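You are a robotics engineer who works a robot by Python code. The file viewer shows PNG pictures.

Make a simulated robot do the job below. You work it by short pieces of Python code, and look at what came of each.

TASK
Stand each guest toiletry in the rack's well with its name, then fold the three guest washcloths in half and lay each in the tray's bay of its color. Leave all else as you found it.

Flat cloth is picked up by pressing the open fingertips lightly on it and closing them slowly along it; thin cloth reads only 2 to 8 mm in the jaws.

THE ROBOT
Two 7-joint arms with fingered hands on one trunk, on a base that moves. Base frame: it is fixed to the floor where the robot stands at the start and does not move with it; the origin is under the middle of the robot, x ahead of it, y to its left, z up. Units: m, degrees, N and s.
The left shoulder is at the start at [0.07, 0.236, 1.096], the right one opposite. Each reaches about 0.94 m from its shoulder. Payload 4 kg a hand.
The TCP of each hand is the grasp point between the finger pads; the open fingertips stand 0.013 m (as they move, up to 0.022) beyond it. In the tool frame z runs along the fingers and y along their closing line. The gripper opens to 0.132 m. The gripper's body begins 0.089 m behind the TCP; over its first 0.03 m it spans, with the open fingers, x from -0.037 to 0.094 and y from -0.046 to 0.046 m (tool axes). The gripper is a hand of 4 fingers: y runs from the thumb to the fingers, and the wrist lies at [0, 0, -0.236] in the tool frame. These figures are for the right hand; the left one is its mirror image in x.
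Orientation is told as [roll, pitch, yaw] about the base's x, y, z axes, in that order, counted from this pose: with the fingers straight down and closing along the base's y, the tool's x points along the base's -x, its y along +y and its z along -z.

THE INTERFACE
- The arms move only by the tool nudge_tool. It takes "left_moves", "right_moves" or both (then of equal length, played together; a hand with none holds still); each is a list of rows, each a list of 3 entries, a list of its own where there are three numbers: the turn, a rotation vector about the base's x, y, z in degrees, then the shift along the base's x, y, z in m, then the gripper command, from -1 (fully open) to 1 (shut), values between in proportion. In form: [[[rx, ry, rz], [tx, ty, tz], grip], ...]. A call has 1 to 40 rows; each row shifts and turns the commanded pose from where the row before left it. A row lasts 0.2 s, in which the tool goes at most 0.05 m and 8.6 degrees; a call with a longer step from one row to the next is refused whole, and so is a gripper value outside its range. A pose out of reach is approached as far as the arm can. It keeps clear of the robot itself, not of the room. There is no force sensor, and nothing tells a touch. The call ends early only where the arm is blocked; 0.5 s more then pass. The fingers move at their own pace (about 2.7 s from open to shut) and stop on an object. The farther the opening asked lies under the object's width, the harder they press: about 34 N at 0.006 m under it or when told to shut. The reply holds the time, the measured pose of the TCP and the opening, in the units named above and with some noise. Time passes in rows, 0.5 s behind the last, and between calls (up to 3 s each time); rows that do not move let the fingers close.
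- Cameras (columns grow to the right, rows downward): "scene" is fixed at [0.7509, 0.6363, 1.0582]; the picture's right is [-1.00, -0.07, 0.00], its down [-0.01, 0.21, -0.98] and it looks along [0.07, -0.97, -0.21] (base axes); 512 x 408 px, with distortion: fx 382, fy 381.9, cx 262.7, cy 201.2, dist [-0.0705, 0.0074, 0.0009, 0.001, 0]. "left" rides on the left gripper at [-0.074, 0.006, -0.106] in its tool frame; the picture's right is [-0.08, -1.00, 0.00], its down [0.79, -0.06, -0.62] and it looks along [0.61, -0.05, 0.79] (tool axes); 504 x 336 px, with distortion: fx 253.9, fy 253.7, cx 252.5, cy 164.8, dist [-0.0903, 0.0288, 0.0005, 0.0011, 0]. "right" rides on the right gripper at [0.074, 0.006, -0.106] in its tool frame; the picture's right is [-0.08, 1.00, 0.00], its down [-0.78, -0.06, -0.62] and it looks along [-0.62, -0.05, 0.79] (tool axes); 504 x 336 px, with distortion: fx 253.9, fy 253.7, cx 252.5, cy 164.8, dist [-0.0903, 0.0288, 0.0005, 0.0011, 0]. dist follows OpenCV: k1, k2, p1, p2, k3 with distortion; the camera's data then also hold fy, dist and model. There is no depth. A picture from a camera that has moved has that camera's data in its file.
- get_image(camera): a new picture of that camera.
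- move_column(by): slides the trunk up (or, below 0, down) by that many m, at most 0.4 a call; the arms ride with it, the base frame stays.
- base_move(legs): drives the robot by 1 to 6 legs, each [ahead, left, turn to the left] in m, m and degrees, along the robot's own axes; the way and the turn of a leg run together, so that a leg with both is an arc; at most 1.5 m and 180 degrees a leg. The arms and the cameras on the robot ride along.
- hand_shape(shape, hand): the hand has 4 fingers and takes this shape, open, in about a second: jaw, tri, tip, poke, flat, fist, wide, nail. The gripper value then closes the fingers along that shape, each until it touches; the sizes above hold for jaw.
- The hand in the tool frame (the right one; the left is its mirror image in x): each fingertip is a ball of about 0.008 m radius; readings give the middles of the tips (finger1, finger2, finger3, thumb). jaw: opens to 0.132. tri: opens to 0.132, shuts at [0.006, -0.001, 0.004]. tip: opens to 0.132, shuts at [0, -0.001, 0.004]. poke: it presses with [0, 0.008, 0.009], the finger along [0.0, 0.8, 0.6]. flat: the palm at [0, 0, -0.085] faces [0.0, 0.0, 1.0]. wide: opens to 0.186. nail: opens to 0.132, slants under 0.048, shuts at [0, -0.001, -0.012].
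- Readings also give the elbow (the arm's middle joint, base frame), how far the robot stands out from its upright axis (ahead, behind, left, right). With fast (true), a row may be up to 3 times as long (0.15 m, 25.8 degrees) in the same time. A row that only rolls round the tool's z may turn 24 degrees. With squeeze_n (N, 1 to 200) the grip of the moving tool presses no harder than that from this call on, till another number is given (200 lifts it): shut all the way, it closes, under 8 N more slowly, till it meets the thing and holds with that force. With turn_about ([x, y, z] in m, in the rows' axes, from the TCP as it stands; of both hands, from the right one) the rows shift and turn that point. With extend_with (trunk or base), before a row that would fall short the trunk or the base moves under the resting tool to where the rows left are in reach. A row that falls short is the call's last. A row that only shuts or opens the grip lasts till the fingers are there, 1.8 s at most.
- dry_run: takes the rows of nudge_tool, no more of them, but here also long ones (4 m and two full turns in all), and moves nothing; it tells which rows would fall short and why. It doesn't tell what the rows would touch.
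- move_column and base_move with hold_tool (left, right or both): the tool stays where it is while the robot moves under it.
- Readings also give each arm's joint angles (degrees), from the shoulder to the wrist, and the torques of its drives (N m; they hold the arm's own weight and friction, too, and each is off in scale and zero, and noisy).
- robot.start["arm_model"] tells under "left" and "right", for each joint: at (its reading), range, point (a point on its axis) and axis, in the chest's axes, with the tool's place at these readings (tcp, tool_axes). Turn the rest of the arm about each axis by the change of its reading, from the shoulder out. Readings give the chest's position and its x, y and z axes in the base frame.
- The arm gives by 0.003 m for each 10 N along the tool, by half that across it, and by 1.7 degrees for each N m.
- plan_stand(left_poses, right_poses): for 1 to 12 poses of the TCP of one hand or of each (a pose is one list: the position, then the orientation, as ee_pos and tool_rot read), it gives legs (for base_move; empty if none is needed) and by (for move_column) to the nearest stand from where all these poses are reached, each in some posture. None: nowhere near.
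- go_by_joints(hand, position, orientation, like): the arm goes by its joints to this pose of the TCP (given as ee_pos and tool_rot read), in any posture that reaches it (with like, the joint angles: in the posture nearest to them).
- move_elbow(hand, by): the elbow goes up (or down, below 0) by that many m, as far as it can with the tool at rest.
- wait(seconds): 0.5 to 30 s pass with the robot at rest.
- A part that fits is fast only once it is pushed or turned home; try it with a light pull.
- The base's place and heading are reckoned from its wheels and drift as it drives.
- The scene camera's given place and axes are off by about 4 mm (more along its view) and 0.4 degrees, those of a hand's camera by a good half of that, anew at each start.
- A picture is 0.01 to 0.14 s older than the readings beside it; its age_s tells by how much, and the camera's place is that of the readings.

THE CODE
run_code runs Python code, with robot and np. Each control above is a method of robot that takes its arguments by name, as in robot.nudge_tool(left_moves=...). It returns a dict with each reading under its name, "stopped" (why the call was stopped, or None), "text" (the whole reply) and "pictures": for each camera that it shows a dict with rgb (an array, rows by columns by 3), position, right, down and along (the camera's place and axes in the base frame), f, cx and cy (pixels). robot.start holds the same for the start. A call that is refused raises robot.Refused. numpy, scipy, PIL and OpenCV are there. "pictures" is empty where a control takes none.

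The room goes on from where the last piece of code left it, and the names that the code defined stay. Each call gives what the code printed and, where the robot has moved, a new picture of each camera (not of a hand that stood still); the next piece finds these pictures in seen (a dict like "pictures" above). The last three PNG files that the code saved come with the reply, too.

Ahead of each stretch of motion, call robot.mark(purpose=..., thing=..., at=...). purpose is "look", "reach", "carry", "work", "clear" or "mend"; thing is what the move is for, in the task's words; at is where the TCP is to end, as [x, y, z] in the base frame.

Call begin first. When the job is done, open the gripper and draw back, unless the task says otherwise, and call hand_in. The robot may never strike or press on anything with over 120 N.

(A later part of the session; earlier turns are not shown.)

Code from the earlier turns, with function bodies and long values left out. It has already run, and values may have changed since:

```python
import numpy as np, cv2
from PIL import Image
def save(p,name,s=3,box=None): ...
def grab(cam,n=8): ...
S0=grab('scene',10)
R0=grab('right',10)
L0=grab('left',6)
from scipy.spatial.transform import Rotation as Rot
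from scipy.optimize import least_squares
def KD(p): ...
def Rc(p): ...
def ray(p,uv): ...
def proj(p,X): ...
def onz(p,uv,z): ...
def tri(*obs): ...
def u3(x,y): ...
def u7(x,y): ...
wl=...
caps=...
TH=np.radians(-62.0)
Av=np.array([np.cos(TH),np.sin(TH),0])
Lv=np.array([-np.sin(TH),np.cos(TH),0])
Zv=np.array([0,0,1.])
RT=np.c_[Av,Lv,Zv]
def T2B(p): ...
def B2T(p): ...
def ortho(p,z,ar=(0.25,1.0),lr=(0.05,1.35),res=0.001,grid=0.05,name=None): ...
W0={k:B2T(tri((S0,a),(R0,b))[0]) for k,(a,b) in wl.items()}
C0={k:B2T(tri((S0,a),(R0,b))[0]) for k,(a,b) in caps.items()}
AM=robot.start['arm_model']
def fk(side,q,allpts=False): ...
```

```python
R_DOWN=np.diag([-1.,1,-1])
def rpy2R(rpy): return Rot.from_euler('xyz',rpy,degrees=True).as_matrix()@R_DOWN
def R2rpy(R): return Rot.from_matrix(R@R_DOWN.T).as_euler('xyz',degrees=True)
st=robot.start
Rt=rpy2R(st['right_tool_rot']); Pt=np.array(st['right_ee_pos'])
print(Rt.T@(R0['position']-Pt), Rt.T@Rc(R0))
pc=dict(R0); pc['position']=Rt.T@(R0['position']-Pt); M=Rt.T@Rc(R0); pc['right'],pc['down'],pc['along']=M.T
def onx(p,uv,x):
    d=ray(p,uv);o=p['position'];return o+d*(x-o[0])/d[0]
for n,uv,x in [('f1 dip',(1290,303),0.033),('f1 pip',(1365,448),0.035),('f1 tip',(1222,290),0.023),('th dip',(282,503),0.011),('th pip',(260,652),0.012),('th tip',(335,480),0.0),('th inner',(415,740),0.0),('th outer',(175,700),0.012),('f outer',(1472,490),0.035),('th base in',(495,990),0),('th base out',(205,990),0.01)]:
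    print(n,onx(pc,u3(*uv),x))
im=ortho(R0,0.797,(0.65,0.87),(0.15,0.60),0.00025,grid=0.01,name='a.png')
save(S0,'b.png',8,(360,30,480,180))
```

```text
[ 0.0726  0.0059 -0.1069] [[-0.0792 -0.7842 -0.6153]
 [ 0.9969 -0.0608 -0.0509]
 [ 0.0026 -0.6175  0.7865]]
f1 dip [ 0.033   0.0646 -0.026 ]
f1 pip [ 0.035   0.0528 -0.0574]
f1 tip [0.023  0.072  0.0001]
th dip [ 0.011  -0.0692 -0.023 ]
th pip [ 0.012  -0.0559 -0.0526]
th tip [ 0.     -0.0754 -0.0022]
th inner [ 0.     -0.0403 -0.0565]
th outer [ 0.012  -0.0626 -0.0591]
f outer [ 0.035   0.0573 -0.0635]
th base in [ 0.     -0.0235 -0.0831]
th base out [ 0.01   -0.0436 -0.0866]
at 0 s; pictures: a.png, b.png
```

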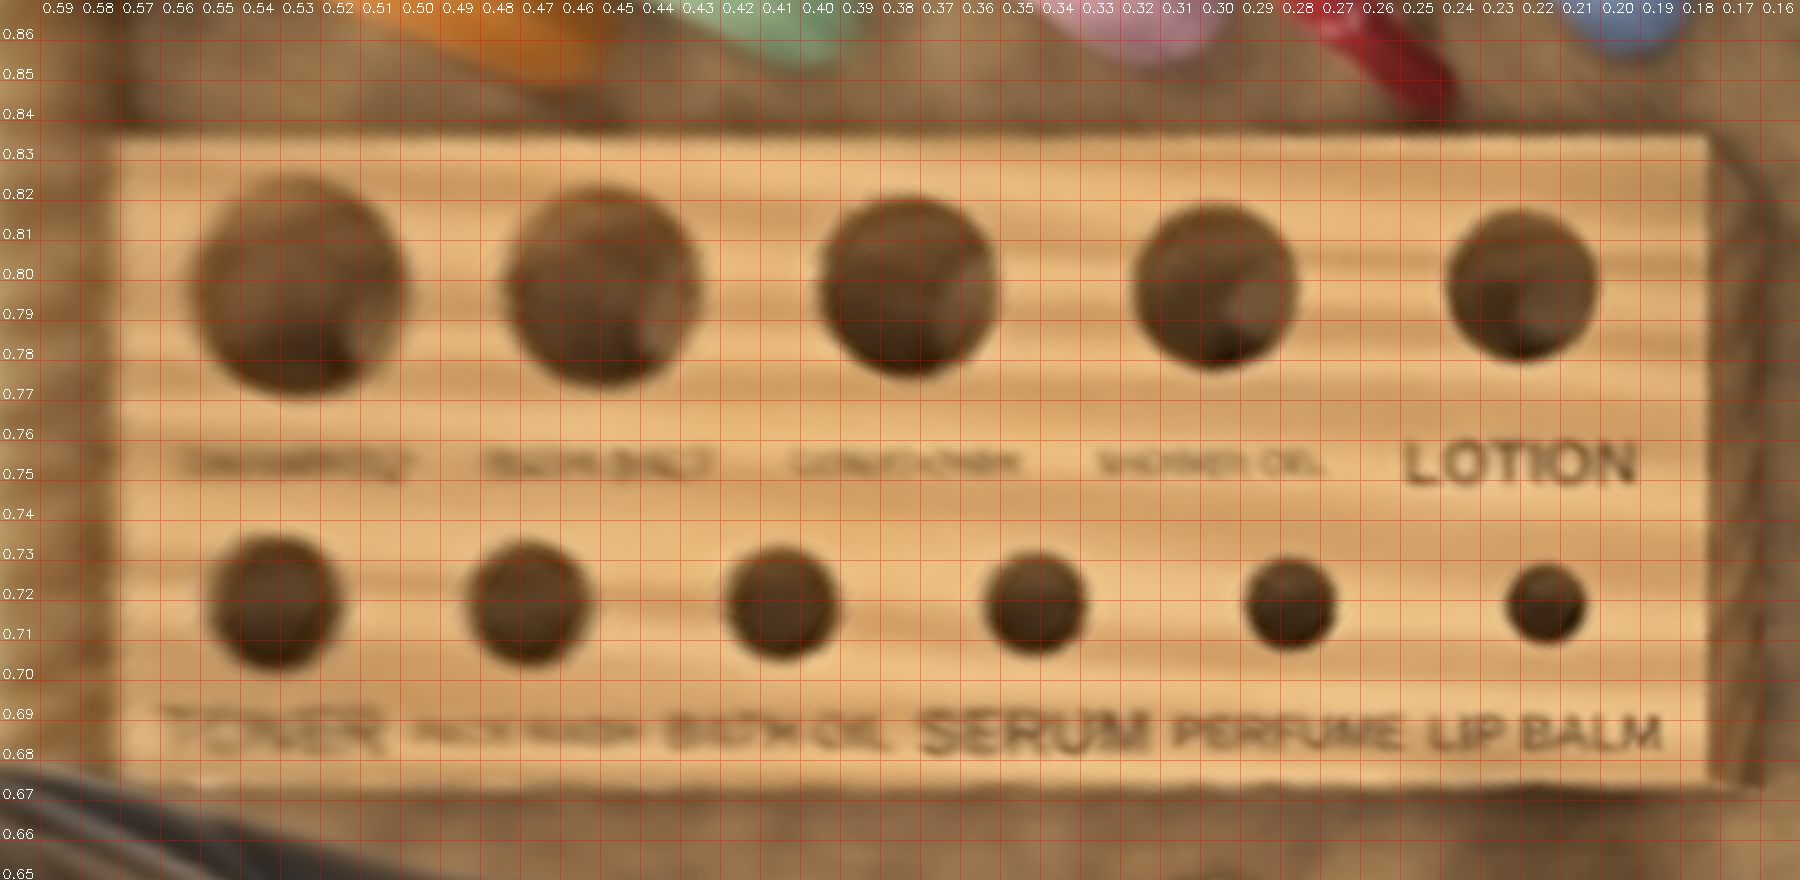

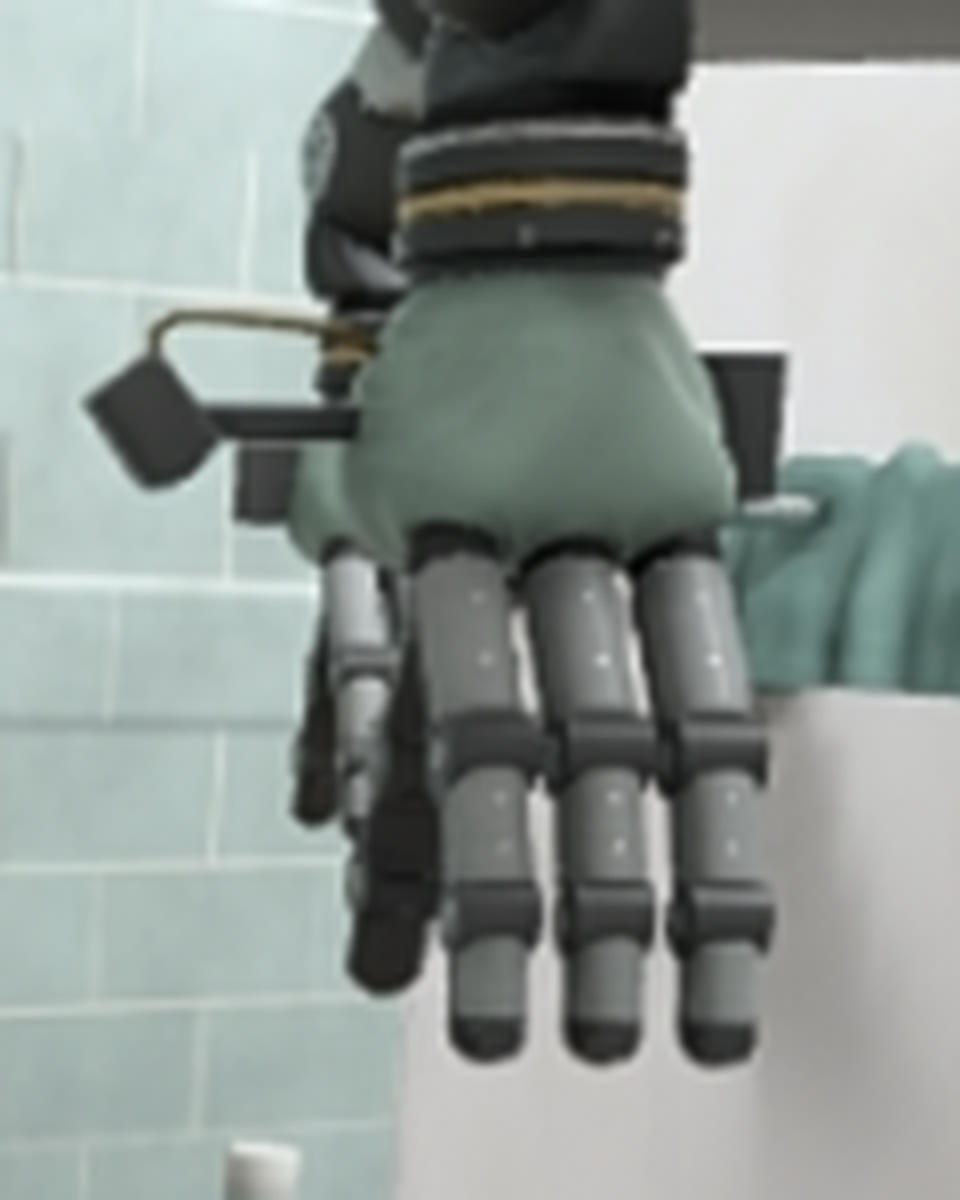

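```python
from scipy.spatial.transform import Slerp
r=robot.get_image(camera='right'); print([k for k in r])
for i in range(4):
    p=robot.get_image(camera='right')['pictures']['right']; print(p['position'],p['along'],p['age_s'])
def gw(w): return float(np.clip(1-2*w/0.132,-1,1))
def Ryaw(y,roll=0,pitch=0): return rpy2R([roll,pitch,y])
CMD={s:[np.array(st[s+'_ee_pos'],float),rpy2R([0,0,0]),-1.0] for s in('left','right')}
LAST=st
def dense(start,wps):
    # wps: dict(p,R,g,v,b) ; b = blend radius at that waypoint
    P=[np.array(start[0],float)];Rs=[start[1]];G=[start[2]];V=[None];B=[0]
    for w in wps:
        P.append(np.array(w.get('p',P[-1]),float));Rs.append(w.get('R',Rs[-1]));G.append(w.get('g',G[-1]));V.append(w.get('v',0.2));B.append(w.get('b',0.03))
    n=len(P)-1; B[-1]=0
    L=[max(np.linalg.norm(P[i+1]-P[i]),1e-6) for i in range(n)]
    sl=Slerp(np.arange(n+1),Rot.from_matrix(Rs))
    fr=[(min(B[i]/L[i],0.5),min(B[i+1]/L[i],0.5)) for i in range(n)]
    S=[];X=[]
    for i in range(n):
        for t in np.linspace(fr[i][0],1-fr[i][1],60): S.append(i+t);X.append(P[i]+(P[i+1]-P[i])*t)
        if i<n-1 and B[i+1]>0:
            a=P[i]+(P[i+1]-P[i])*(1-fr[i][1]); c=P[i+1]+(P[i+2]-P[i+1])*fr[i+1][0]
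            for t in np.linspace(0,1,32)[1:-1]:
                X.append((1-t)**2*a+2*t*(1-t)*P[i+1]+t*t*c); S.append((1-t)**2*(i+1-fr[i][1])+2*t*(1-t)*(i+1)+t*t*(i+1+fr[i+1][0]))
    S=np.clip(np.array(S),0,n);X=np.array(X); seg=np.minimum(np.maximum(np.ceil(S-1e-9).astype(int),1),n)
    return S,X,sl,np.array([G[k] for k in seg]),np.array([V[k] for k in seg])
def timed(start,wps,acc=0.35,wmax=38.):
    S,X,sl,G,V=dense(start,wps); Rr=sl(S)
    dp=np.linalg.norm(np.diff(X,axis=0),axis=1); dr=np.degrees((Rr[1:]*Rr[:-1].inv()).magnitude())
    ds=np.maximum(np.maximum(dp,dr*V[1:]/wmax),1e-9)
    v=V.copy().astype(float); v[0]=0.02;v[-1]=0.01
    for i in range(1,len(v)): v[i]=min(v[i],np.sqrt(v[i-1]**2+2*acc*ds[i-1]))
    for i in range(len(v)-2,-1,-1): v[i]=min(v[i],np.sqrt(v[i+1]**2+2*acc*ds[i]))
    t=np.r_[0,np.cumsum(ds*2/(v[1:]+v[:-1]))]
    return t,S,X,sl,G
def sample(start,wps,n=None,**kw):
    t,S,X,sl,G=timed(start,wps,**kw)
    if n is None: n=max(1,int(np.ceil(t[-1]/0.2)))
    tt=np.linspace(0,t[-1],n+1)[1:]
    Xs=np.array([np.interp(tt,t,X[:,k]) for k in range(3)]).T; Rs=sl(np.interp(tt,t,S)).as_matrix()
    Gs=G[np.minimum(np.searchsorted(t,tt-1e-9),len(G)-1)]
    return [[Xs[i],Rs[i],float(Gs[i])] for i in range(n)]
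def torows(start,poses):
    rows=[];p,R=start[0],start[1]
    for q,Q,g in poses:
        rv=np.degrees(Rot.from_matrix(Q@R.T).as_rotvec()); d=q-p
        rows.append([[round(float(x),4) for x in rv],[round(float(x),6) for x in d],round(g,4)]); p,R=q,Q
    return rows
def show(r,sides=('right',)):
    print('t',r['time_s'],'stopped',r['stopped'])
    for s in sides:
        P=np.array(r[s+'_ee_pos']);print(s,'pos',P,'T',B2T(P),'rot',r[s+'_tool_rot'],'w',r[s+'_grip_width'],'err',(P-CMD[s][0]).round(4),'\n  q',r[s+'_joint angles'],'tau',r[s+'_joint torques'],'elbow',r[s+'_elbow'],'\n  tips',r[s+'_fingertips'])
def play(poses,dry=False,verbose=True,**kw):
    global LAST
    n=max(len(v) for v in poses.values())
    poses={s:list(v)+[v[-1]]*(n-len(v)) for s,v in poses.items()}
    args={s+'_moves':torows(CMD[s],v) for s,v in poses.items()}
    if dry:
        r=robot.dry_run(**args); print(n,'rows:',r['text']); return r
    r=robot.nudge_tool(**args,**kw); LAST=r
    for s,v in poses.items(): CMD[s]=[v[-1][0].copy(),v[-1][1].copy(),v[-1][2]]
    if verbose: show(r,tuple(poses))
    if r['stopped']: print(r['text'])
    return r
def go(side,wps,dry=False,**kw): return play({side:sample(CMD[side],wps)},dry,**kw)
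navy=np.array([0.452,-0.227,0.842])
pr=sample(CMD['right'],[dict(p=[0.452,-0.227,0.975],g=gw(0.05),b=0.04),dict(p=[0.452,-0.227,0.875],v=0.12)])
pl=sample(CMD['left'],[dict(p=[0.47,0.16,1.0012])])
play({'right':pr,'left':pl},dry=True)
```

```text
['stopped', 'text', 'taken', 'pictures']
[ 0.325  -0.5614  1.1314] [ 0.614  -0.0485 -0.7877] 0.037
[ 0.325  -0.5614  1.1314] [ 0.614  -0.0485 -0.7877] 0.037
[ 0.325  -0.5614  1.1314] [ 0.614  -0.0485 -0.7877] 0.037
[ 0.325  -0.5614  1.1314] [ 0.614  -0.0485 -0.7877] 0.037
15 rows: every row is in reach
left fingertips at the last pose, as now bent (base frame): [[0.491, 0.235, 0.998], [0.468, 0.235, 0.998], [0.445, 0.235, 0.998], [0.468, 0.085, 0.999]]
right fingertips at the last pose, as now bent (base frame): [[0.428, -0.151, 0.872], [0.451, -0.151, 0.872], [0.474, -0.151, 0.872], [0.451, -0.3, 0.873]]
at 0 s; pictures: scene
```

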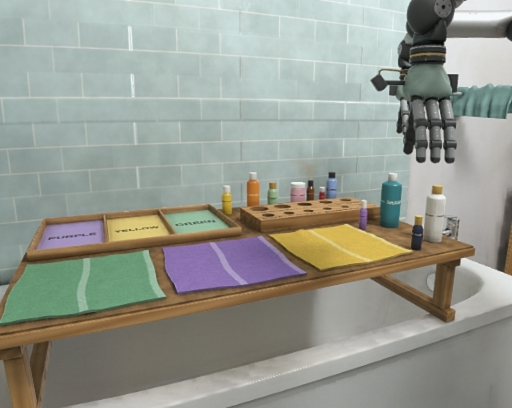

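```python
robot.mark(purpose='reach',thing='navy guest toiletry (bath oil)',at=[0.452,-0.227,0.81])
r=play({'right':pr,'left':pl})
print(r['pictures'].keys())
a=robot.get_image(camera='right')['pictures']['right'];b=robot.get_image(camera='right')['pictures']['right']
print(np.abs(a['rgb'].astype(int)-b['rgb']).mean(),a['position'],b['position'],r['pictures'].get('right',{}).get('position'))
R1=grab('right',6);S1=grab('scene',6)
save(R1,'a.png',3)
```

```text
t 4.0 stopped None
right pos [ 0.4515 -0.2271  0.876 ] T [0.4125 0.292  0.876 ] rot [0.2, 0.1, 0.1] w 0.0503 err [-0.0005 -0.0001  0.001 ] 
  q [-42.8, 140.2, 47.0, 123.1, -63.5, 24.0, 75.5] tau [15.69, 4.69, 5.65, -3.36, 0.17, -0.05, 0.1] elbow [0.2779, -0.4403, 1.286] 
  tips [[0.023, 0.0335, 0.0055], [-0.0004, 0.0331, 0.0053], [-0.0228, 0.0323, 0.0051], [-0.0003, -0.0346, 0.0028]]
left pos [0.4694 0.158  1.0036] T [0.0809 0.4886 1.0036] rot [0.1, 0.1, 0.0] w 0.1316 err [-0.0006 -0.002   0.0024] 
  q [143.7, 29.4, -121.3, 110.7, -72.9, 41.8, -105.3] tau [15.01, -0.87, 4.5, -6.01, -0.1, -0.19, 0.39] elbow [0.2715, 0.3833, 1.3411] 
  tips [[-0.0222, 0.0736, 0.0057], [0.0008, 0.0744, 0.0055], [0.0225, 0.0744, 0.0046], [-0.0005, -0.0759, 0.0037]]
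dict_keys([])
11.750746015998992 [ 0.3777 -0.2216  0.9837] [ 0.3777 -0.2216  0.9837] None
at 4 s; pictures: scene, right, left, a.png
```

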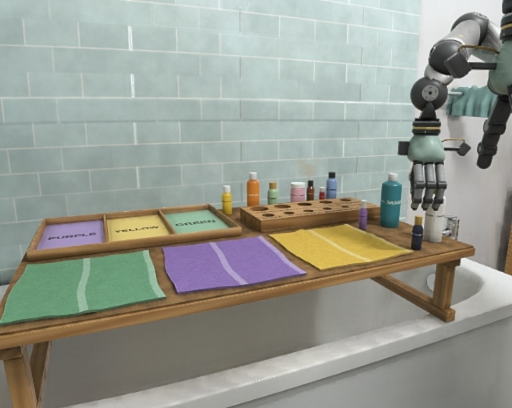

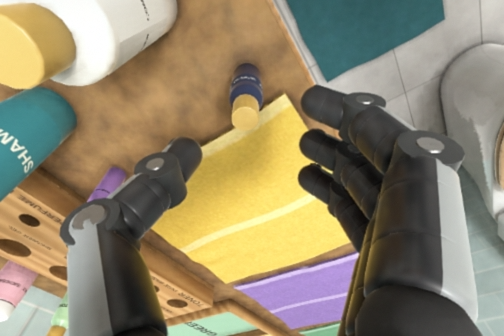

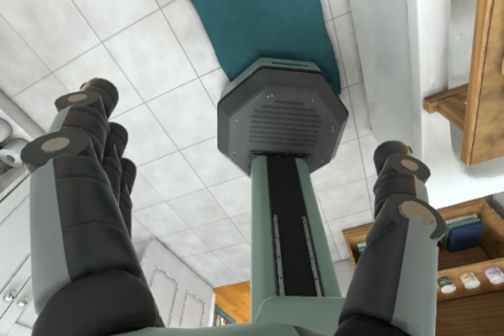

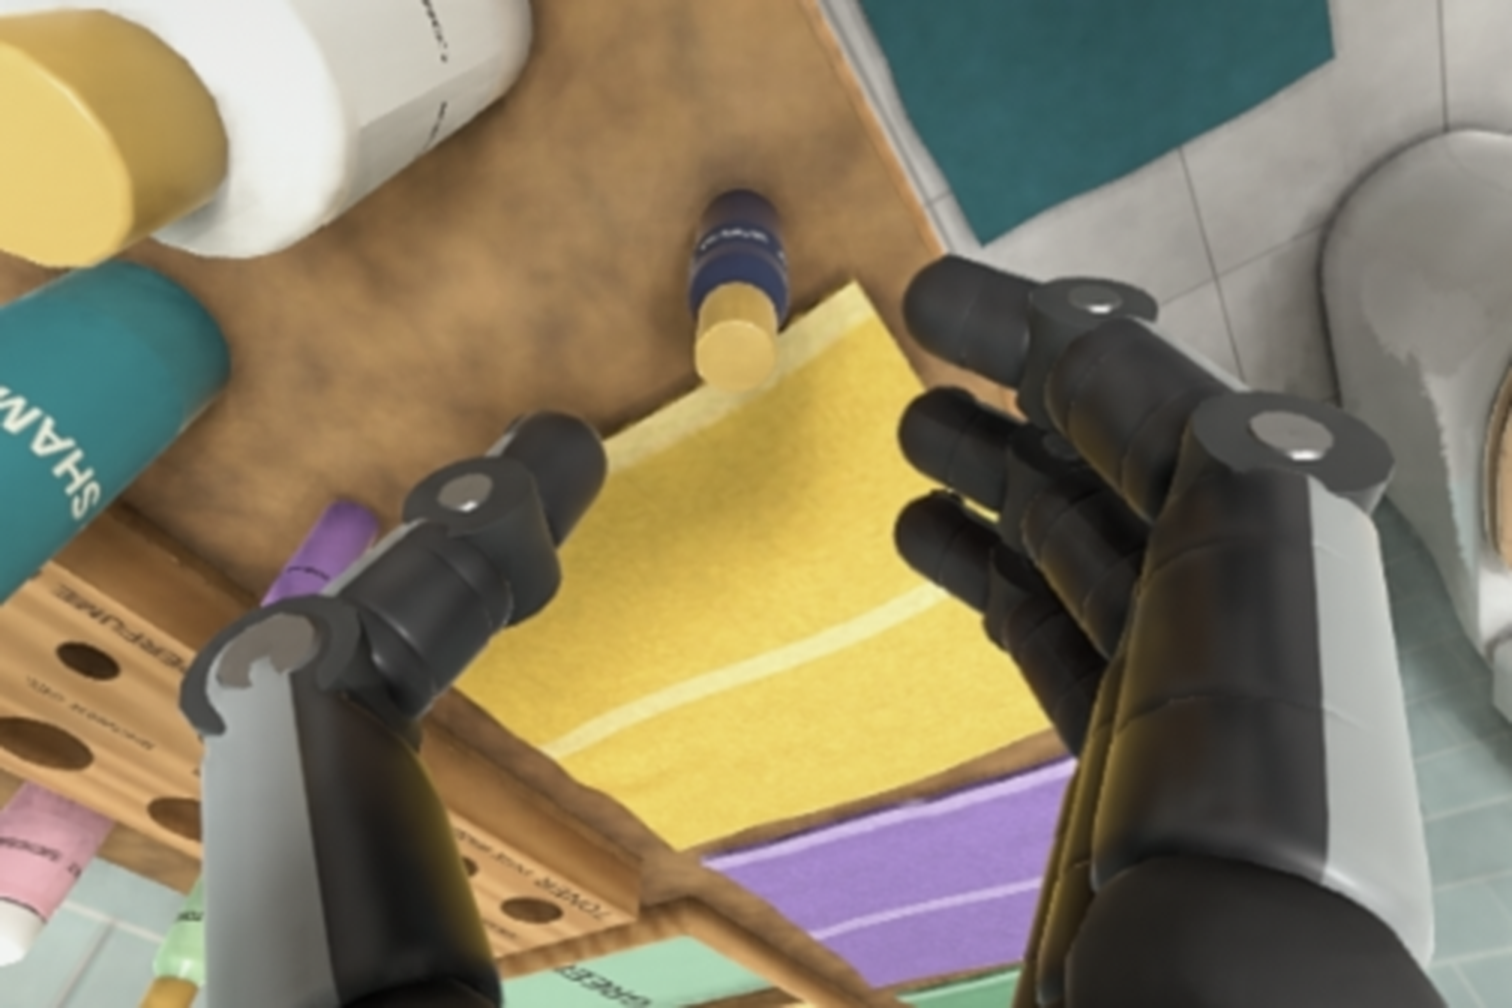

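```python
ims=[robot.get_image(camera='right')['pictures']['right'] for i in range(4)]
print([np.abs(ims[i]['rgb'].astype(int)-ims[i+1]['rgb']).mean() for i in range(3)],[i['rgb'].mean() for i in ims],[i['age_s'] for i in ims],a['rgb'].mean(),b['rgb'].mean())
for uv in [(1322,270),(1400,145),(1480,130),(1350,420),(1480,650)]:
    print('toilet',[B2T(onz(R1,u3(*uv),z)).round(3) for z in (0,0.2,0.42)])
print('mat',B2T(onz(R1,u3(983,245),0)),B2T(onz(R1,u3(1335,57),0)))
L1=grab('left',4)
save(L1,'c.png',3)
def crop(p,c,hw,hh=None,s=8,rot=0):
    hh=hh or hw
    im=Image.fromarray(p['rgb']).crop((int(c[0]-hw),int(c[1]-hh),int(c[0]+hw),int(c[1]+hh))).resize((int(2*hw*s),int(2*hh*s)),Image.LANCZOS)
    return im.rotate(rot,Image.BICUBIC) if rot else im
crop(R1,(246,96),45,s=12,rot=180).save('a.png')
```

```text
[np.float64(1.193566546989166), np.float64(3.803350970017637), np.float64(2.592027667548501)] [np.float64(123.84709624590577), np.float64(122.87428350970018), np.float64(126.66514707734946), np.float64(124.11114457357017)] [0.031, 0.031, 0.031, 0.031] 121.27346505731923 133.02416776895944
toilet [array([-0.085,  0.96 ,  0.   ]), array([0.008, 0.812, 0.2  ]), array([0.111, 0.648, 0.42 ])]
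toilet [array([-0.198,  0.837,  0.   ]), array([-0.082,  0.713,  0.2  ]), array([0.046, 0.577, 0.42 ])]
toilet [array([-0.288,  0.87 ,  0.   ]), array([-0.154,  0.74 ,  0.2  ]), array([-0.006,  0.597,  0.42 ])]
toilet [array([-0.088,  1.252,  0.   ]), array([0.006, 1.044, 0.2  ]), array([0.109, 0.815, 0.42 ])]
toilet [array([-0.269,  2.034,  0.   ]), array([-0.138,  1.667,  0.2  ]), array([0.005, 1.263, 0.42 ])]
mat [0.3096 0.6815 0.    ] [-0.1403  0.687   0.    ]
at 4 s; pictures: c.png, a.png
```

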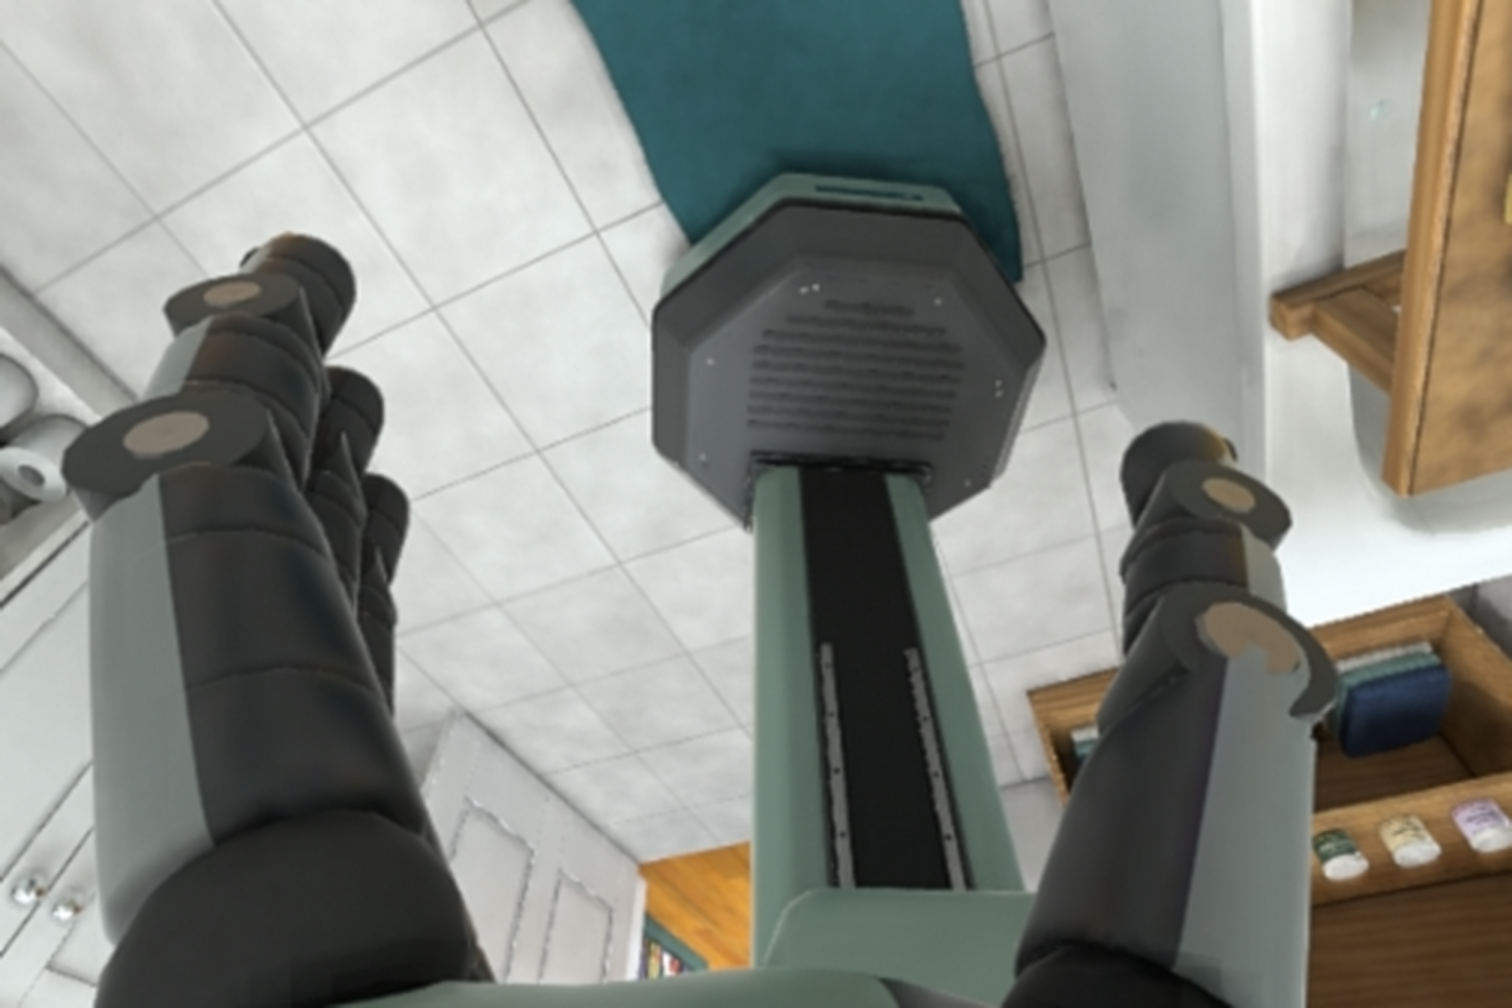

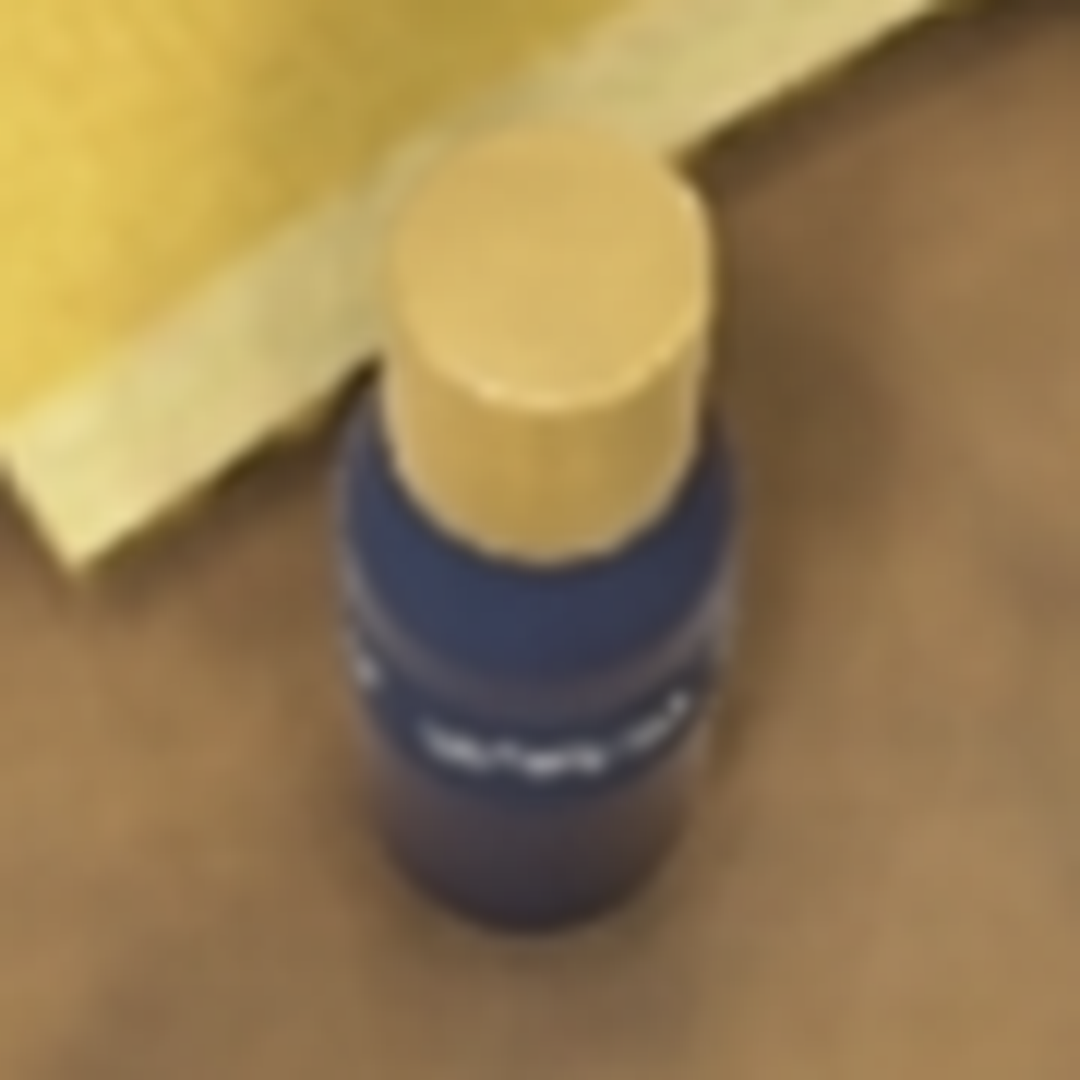

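```python
def toolpose(r,s): return np.array(r[s+'_ee_pos'],float),rpy2R(r[s+'_tool_rot'])
def incam(p,r,s):
    P,R=toolpose(r,s); return R.T@(p['position']-P), R.T@Rc(p)
print(incam(R0,st,'right'));print(incam(R1,LAST,'right'));print(incam(L0,st,'left'));print(incam(L1,LAST,'left'))
RD1=LAST
def circ(c,r,n=60,R=np.eye(3)):
    t=np.linspace(0,2*np.pi,n); return np.array(c)+np.c_[r*np.cos(t),r*np.sin(t),0*t]@R.T
def sph(p,c,r):
    d=np.array(c)-p['position'];D=np.linalg.norm(d);d=d/D;u=np.cross(d,[0.3,0.5,0.1]);u/=np.linalg.norm(u);v=np.cross(d,u)
    return circ(np.array(c)-d*r*r/D,r*np.sqrt(1-r*r/D/D),R=np.c_[u,v,d])
def overlay(p,curves,name,s=3,box=None,pts=None):
    box=box or (0,0,p['rgb'].shape[1],p['rgb'].shape[0]); box=tuple(int(x) for x in box)
    im=np.array(Image.fromarray(p['rgb']).crop(box).resize((int((box[2]-box[0])*s),int((box[3]-box[1])*s)),Image.LANCZOS))
    cols=[(255,0,0),(0,255,0),(0,255,255),(255,0,255)]
    for i,c in enumerate(curves):
        uv=(proj(p,c)+.5-box[:2])*s-.5
        cv2.polylines(im,[(np.clip(uv,-1e4,1e4)*16).round().astype(np.int32)],False,cols[i%4],1,cv2.LINE_AA,4)
    if pts is not None:
        for q in pts: cv2.circle(im,tuple((((np.array(q)+.5-box[:2])*s-.5)*16).round().astype(int)),24,(255,255,255),-1,cv2.LINE_AA,4)
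    if name: Image.fromarray(im).save(name)
    return im
P,R=toolpose(RD1,'right')
cur=[sph(R1,P+R@np.array(t),0.008) for t in RD1['right_fingertips']]
cur+=[circ([0.452,-0.227,0.76],0.0125),circ([0.452,-0.227,0.842],0.008),circ([0.452,-0.227,0.81],0.0125)]
overlay(R1,cur,'a.png',7,(140,50,380,220))
WD={'SHAMPOO':(0.7985,0.5255,0.0555),'BATH SALT':(0.798,0.449,0.0505),'CONDITIONER':(0.798,0.373,0.046),'SHOWER GEL':(0.7985,0.296,0.042),'LOTION':(0.7985,0.2195,0.038),'TONER':(0.719,0.531,0.034),'FACE WASH':(0.719,0.4675,0.0315),'BATH OIL':(0.719,0.4043,0.0285),'SERUM':(0.719,0.341,0.026),'PERFUME':(0.719,0.2773,0.0235),'LIP BALM':(0.719,0.2135,0.0205)}
overlay(R1,[circ(T2B([a_,l_,0.797]),d_/2) for a_,l_,d_ in WD.values()],'b.png',7,(0,190,220,336))
```

```text
(array([ 0.0726,  0.0059, -0.1069]), array([[-0.0792, -0.7842, -0.6153],
       [ 0.9969, -0.0608, -0.0509],
       [ 0.0026, -0.6175,  0.7865]]))
(array([ 0.074 ,  0.006 , -0.1076]), array([[-0.0799, -0.7849, -0.6144],
       [ 0.9968, -0.0607, -0.0519],
       [ 0.0035, -0.6166,  0.7874]]))
(array([-0.0726,  0.0054, -0.1065]), array([[-0.0765,  0.7853,  0.6145],
       [-0.9971, -0.06  , -0.0474],
       [-0.0003, -0.6162,  0.7875]]))
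(array([-0.0749,  0.005 , -0.1055]), array([[-0.0775,  0.7847,  0.6149],
       [-0.997 , -0.0618, -0.0469],
       [ 0.0012, -0.6167,  0.7871]]))
at 4 s; pictures: a.png, b.png
```

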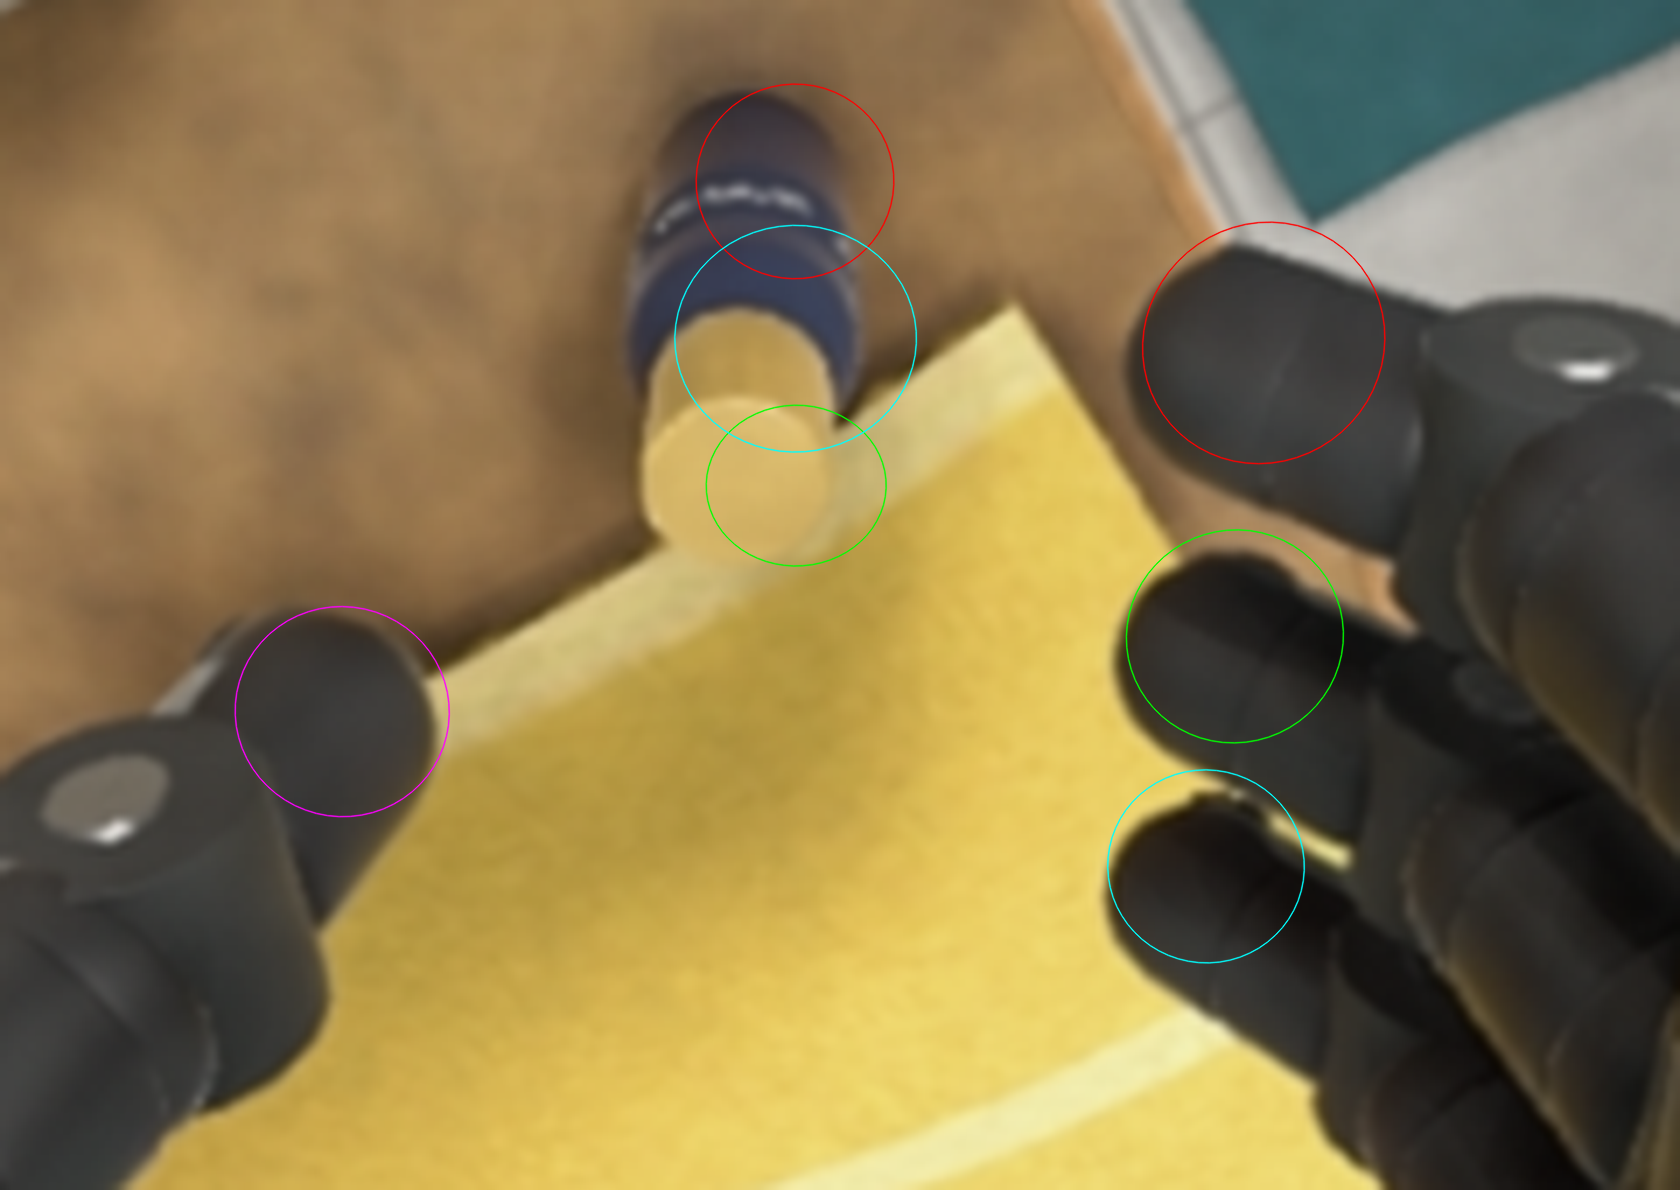

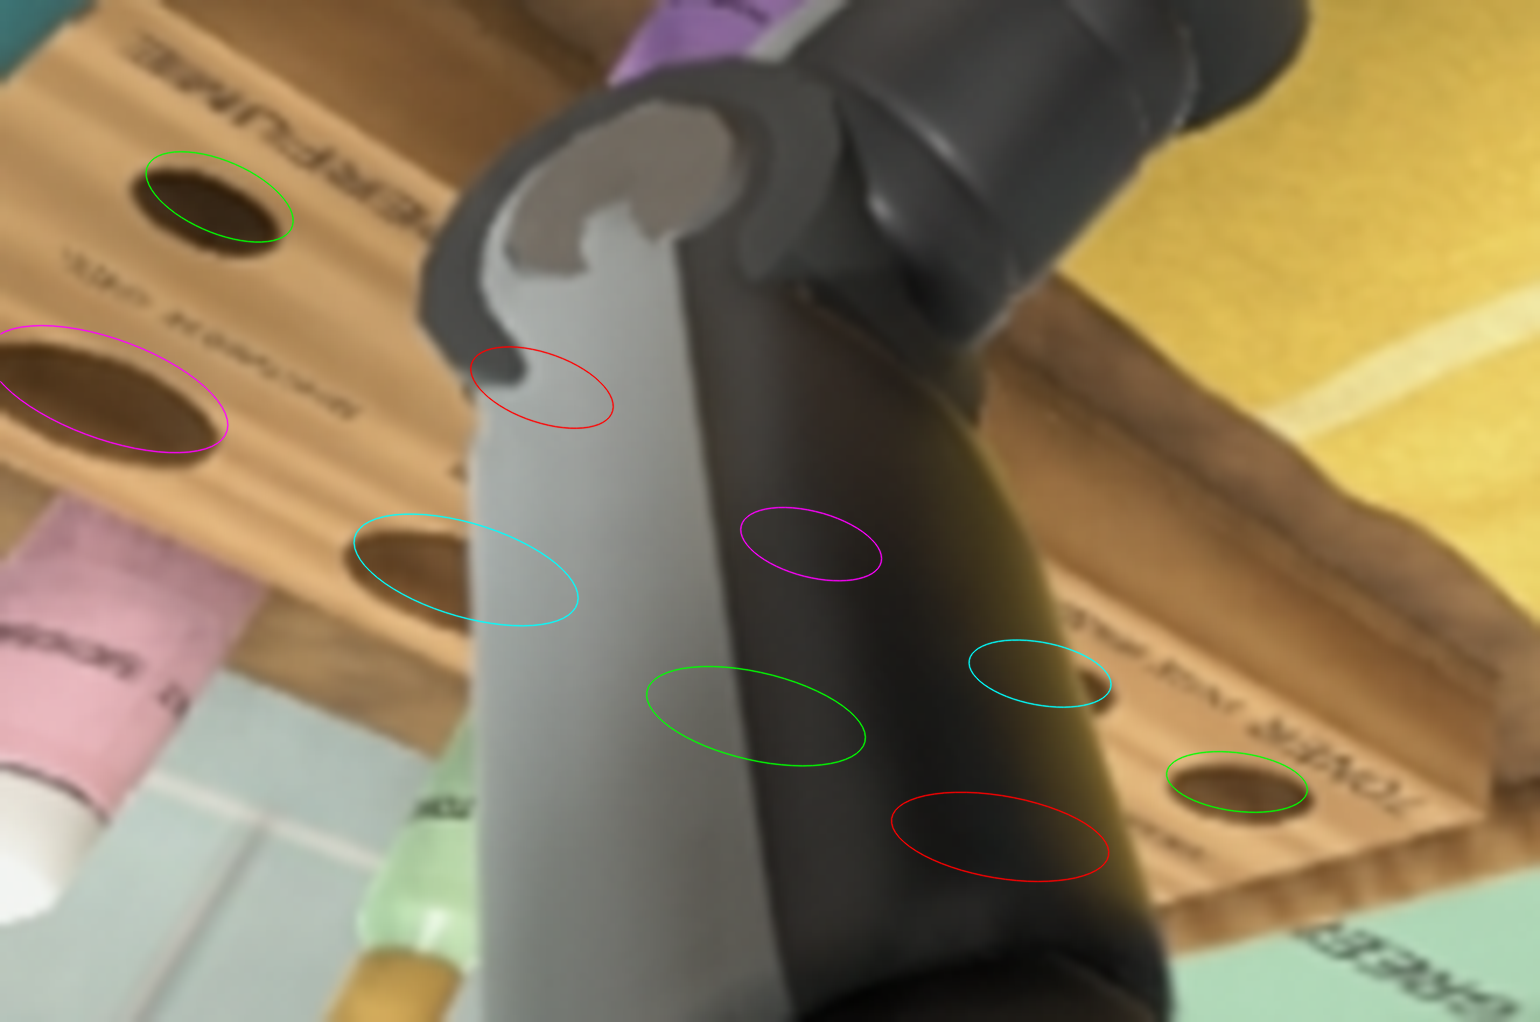

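```python
from scipy.ndimage import map_coordinates, gaussian_filter1d
def edges(p,uv,nrm,rng,sig=None):
    im=p['rgbf']; s=np.arange(-rng-1.5,rng+1.501,0.25)
    pts=uv[:,None,:]+s[None,:,None]*nrm[:,None,:]
    tan=np.c_[-nrm[:,1],nrm[:,0]]
    prof=0
    for o in (-0.7,0,0.7):
        q=pts+o*tan[:,None,:]
        prof=prof+np.stack([map_coordinates(im[...,c],[q[...,1],q[...,0]],order=1,mode='nearest') for c in range(3)],-1)/3
    g=np.linalg.norm(gaussian_filter1d(prof,2.4,axis=1,order=1),axis=2)*4
    w=g*np.exp(-0.5*(s/(sig or rng))**2)[None,:]
    loc=np.zeros_like(g,bool); loc[:,1:-1]=(g[:,1:-1]>=g[:,:-2])&(g[:,1:-1]>=g[:,2:]); loc[:,np.abs(s)>rng]=False
    w=np.where(loc,w,0); k=np.clip(w.argmax(1),1,len(s)-2); i=np.arange(len(uv))
    a,b,c=g[i,k-1],g[i,k],g[i,k+1]; off=s[k]+0.25*0.5*(a-c)/np.minimum(a-2*b+c,-1e-9)
    H,W=im.shape[:2]
    ok=(w.max(1)>0)&(b>4)&(uv[:,0]>3)&(uv[:,0]<W-4)&(uv[:,1]>3)&(uv[:,1]<H-4)
    return np.where(ok,off,0),ok,b
def normals(uv):
    t=np.gradient(uv,axis=0); t/=np.maximum(np.linalg.norm(t,axis=1)[:,None],1e-9); return np.c_[-t[:,1],t[:,0]]
def edgefit(fn,x0,rngs=(5,3,2,1.5),prior=None,scale=None,verbose=True):
    # fn(x) -> list of (pic, curve3d, weight)
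    x=np.array(x0,float); scale=np.ones(len(x))*0.001 if scale is None else np.array(scale)
    for rng in rngs:
        obs=[]
        for p,c,w in fn(x):
            uv=proj(p,c); n=normals(uv); off,ok,st_=edges(p,uv,n,rng)
            if p.get('mask') is not None:
                ok&=~p['mask'][np.clip(uv[:,1].round().astype(int),0,p['mask'].shape[0]-1),np.clip(uv[:,0].round().astype(int),0,p['mask'].shape[1]-1)]
            obs.append((uv+off[:,None]*n,n,ok,np.minimum(st_/15,1)*w))
        def res(x):
            rr=[(((proj(p,c)-o[0])*o[1]).sum(1)*o[3])[o[2]] for (p,c,w),o in zip(fn(x),obs)]
            rr=np.concatenate(rr); rr=np.sign(rr)*np.sqrt(0.25*np.log1p((rr/0.5)**2))
            return np.r_[rr,prior(x)] if prior else rr
        sol=least_squares(lambda y:res(y*scale),x/scale,diff_step=None,jac='2-point'); x=sol.x*scale
    rs=[(((proj(p,c)-o[0])*o[1]).sum(1))[o[2]] for (p,c,w),o in zip(fn(x),obs)]
    if verbose: print('med|res|',np.median(np.abs(np.concatenate(rs))).round(2),'per curve mean',[round(float(np.median(r)),1) if len(r) else None for r in rs])
    return x,np.concatenate([o[0][o[2]] for o in obs])
# nominal mount
def ortho3(M): U,_,V=np.linalg.svd(M); return U@V
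MOUNT={'right':(np.array([0.074,0.006,-0.1063]),ortho3(incam(R0,st,'right')[1]+incam(R1,RD1,'right')[1])),'left':(np.array([-0.074,0.006,-0.1063]),ortho3(incam(L0,st,'left')[1]+incam(L1,RD1,'left')[1]))}
def tool_from_cam(p,s):
    p=p.get('raw',p); R=ortho3(Rc(p))@MOUNT[s][1].T; return p['position']-R@MOUNT[s][0],R
def corr(p,c,s='right'):
    raw=p.get('raw',p); P,R=tool_from_cam(raw,s); q=dict(p); q['raw']=raw
    q['position']=P+R@(MOUNT[s][0]+c[:3]); M=R@Rot.from_rotvec(c[3:6]).as_matrix()@MOUNT[s][1]
    q['right'],q['down'],q['along']=M.T; return q
WN=list(WD)
def wellpos(k,x):  # x: a,l,z,dheading
    i=WN.index(k)
    d=np.array([0.0397,0.153-0.0765*i,0]) if i<5 else np.array([-0.0397,0.15875-0.0635*(i-5),0])
    return T2B([x[0],x[1],x[2]])+Rot.from_rotvec([0,0,x[3]]).apply(T2B(d))
def arc(p,c,r,a0,a1,n=14):
    # sphere outline between image angles a0..a1 (deg; 0=right, 90=down)
    d=np.array(c)-p['position'];D=np.linalg.norm(d);d=d/D;u=p['right']-d*(d@p['right']);u/=np.linalg.norm(u);v=np.cross(d,u)
    t=np.radians(np.linspace(a0,a1,n)); rr=r*np.sqrt(1-r*r/D/D)
    return np.array(c)-d*r*r/D+rr*(np.cos(t)[:,None]*u+np.sin(t)[:,None]*v)
TIPS1=np.array([[0.023,0.033,0.0053],[0,0.033,0.0053],[-0.023,0.033,0.0053],[0,-0.0346,0.0035]])
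TIPS0=np.array([[0.023,0.074,0.005],[0,0.074,0.005],[-0.023,0.074,0.005],[0,-0.0757,0.004]])
def fn(x):
    out=[]; a=corr(R0,x[:6]); b=corr(R1,x[:6])
    for k in WN: out.append((a,circ(wellpos(k,x[6:10]),WD[k][2]/2,24),1))
    for k in ('PERFUME','SHOWER GEL','TONER'): out.append((b,circ(wellpos(k,x[6:10]),WD[k][2]/2,24),1))
    for pic,T,rg in ((b,TIPS1,[(120,270),(120,260),(120,250),(-110,20)]),(a,TIPS0,[(170,280),(170,230),(180,260),(-100,10)])):
        P,R=tool_from_cam(pic,'right')
        for t,g in zip(T,rg): out.append((pic,arc(pic,P+R@t,x[10],*g),0.6))
    return out
x0=np.r_[np.zeros(6),0.7587,0.3725,0.797,0,0.008]
x,pts=edgefit(fn,x0,prior=lambda x:np.r_[x[:3]/0.002,x[3:6]/0.004]*0.5)
print(x*1000); CAL={'right':x[:6].copy(),'left':np.zeros(6)}; RACK=x[6:10].copy()
cs=fn(x)
overlay(cs[0][0],[c for p,c,w in cs if p['raw'] is R0],'a.png',5,(70,60,420,280))
overlay(cs[11][0],[c for p,c,w in cs if p['raw'] is R1],'b.png',4.5,(0,70,370,336))
```

```text
med|res| 0.16 per curve mean [0.1, 0.1, 0.2, 0.2, 0.1, 0.1, 0.1, 0.1, 0.1, 0.2, 0.3, 0.2, 0.1, -0.1, -0.1, 0.0, 0.2, -0.1, -0.1, -0.1, 0.0, 0.4]
[  0.7095   0.1828   2.4373  -5.5287  -2.6934   1.3427 756.9862 372.3057 797.3319  -2.7673   8.2451]
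at 4 s; pictures: a.png, b.png
```

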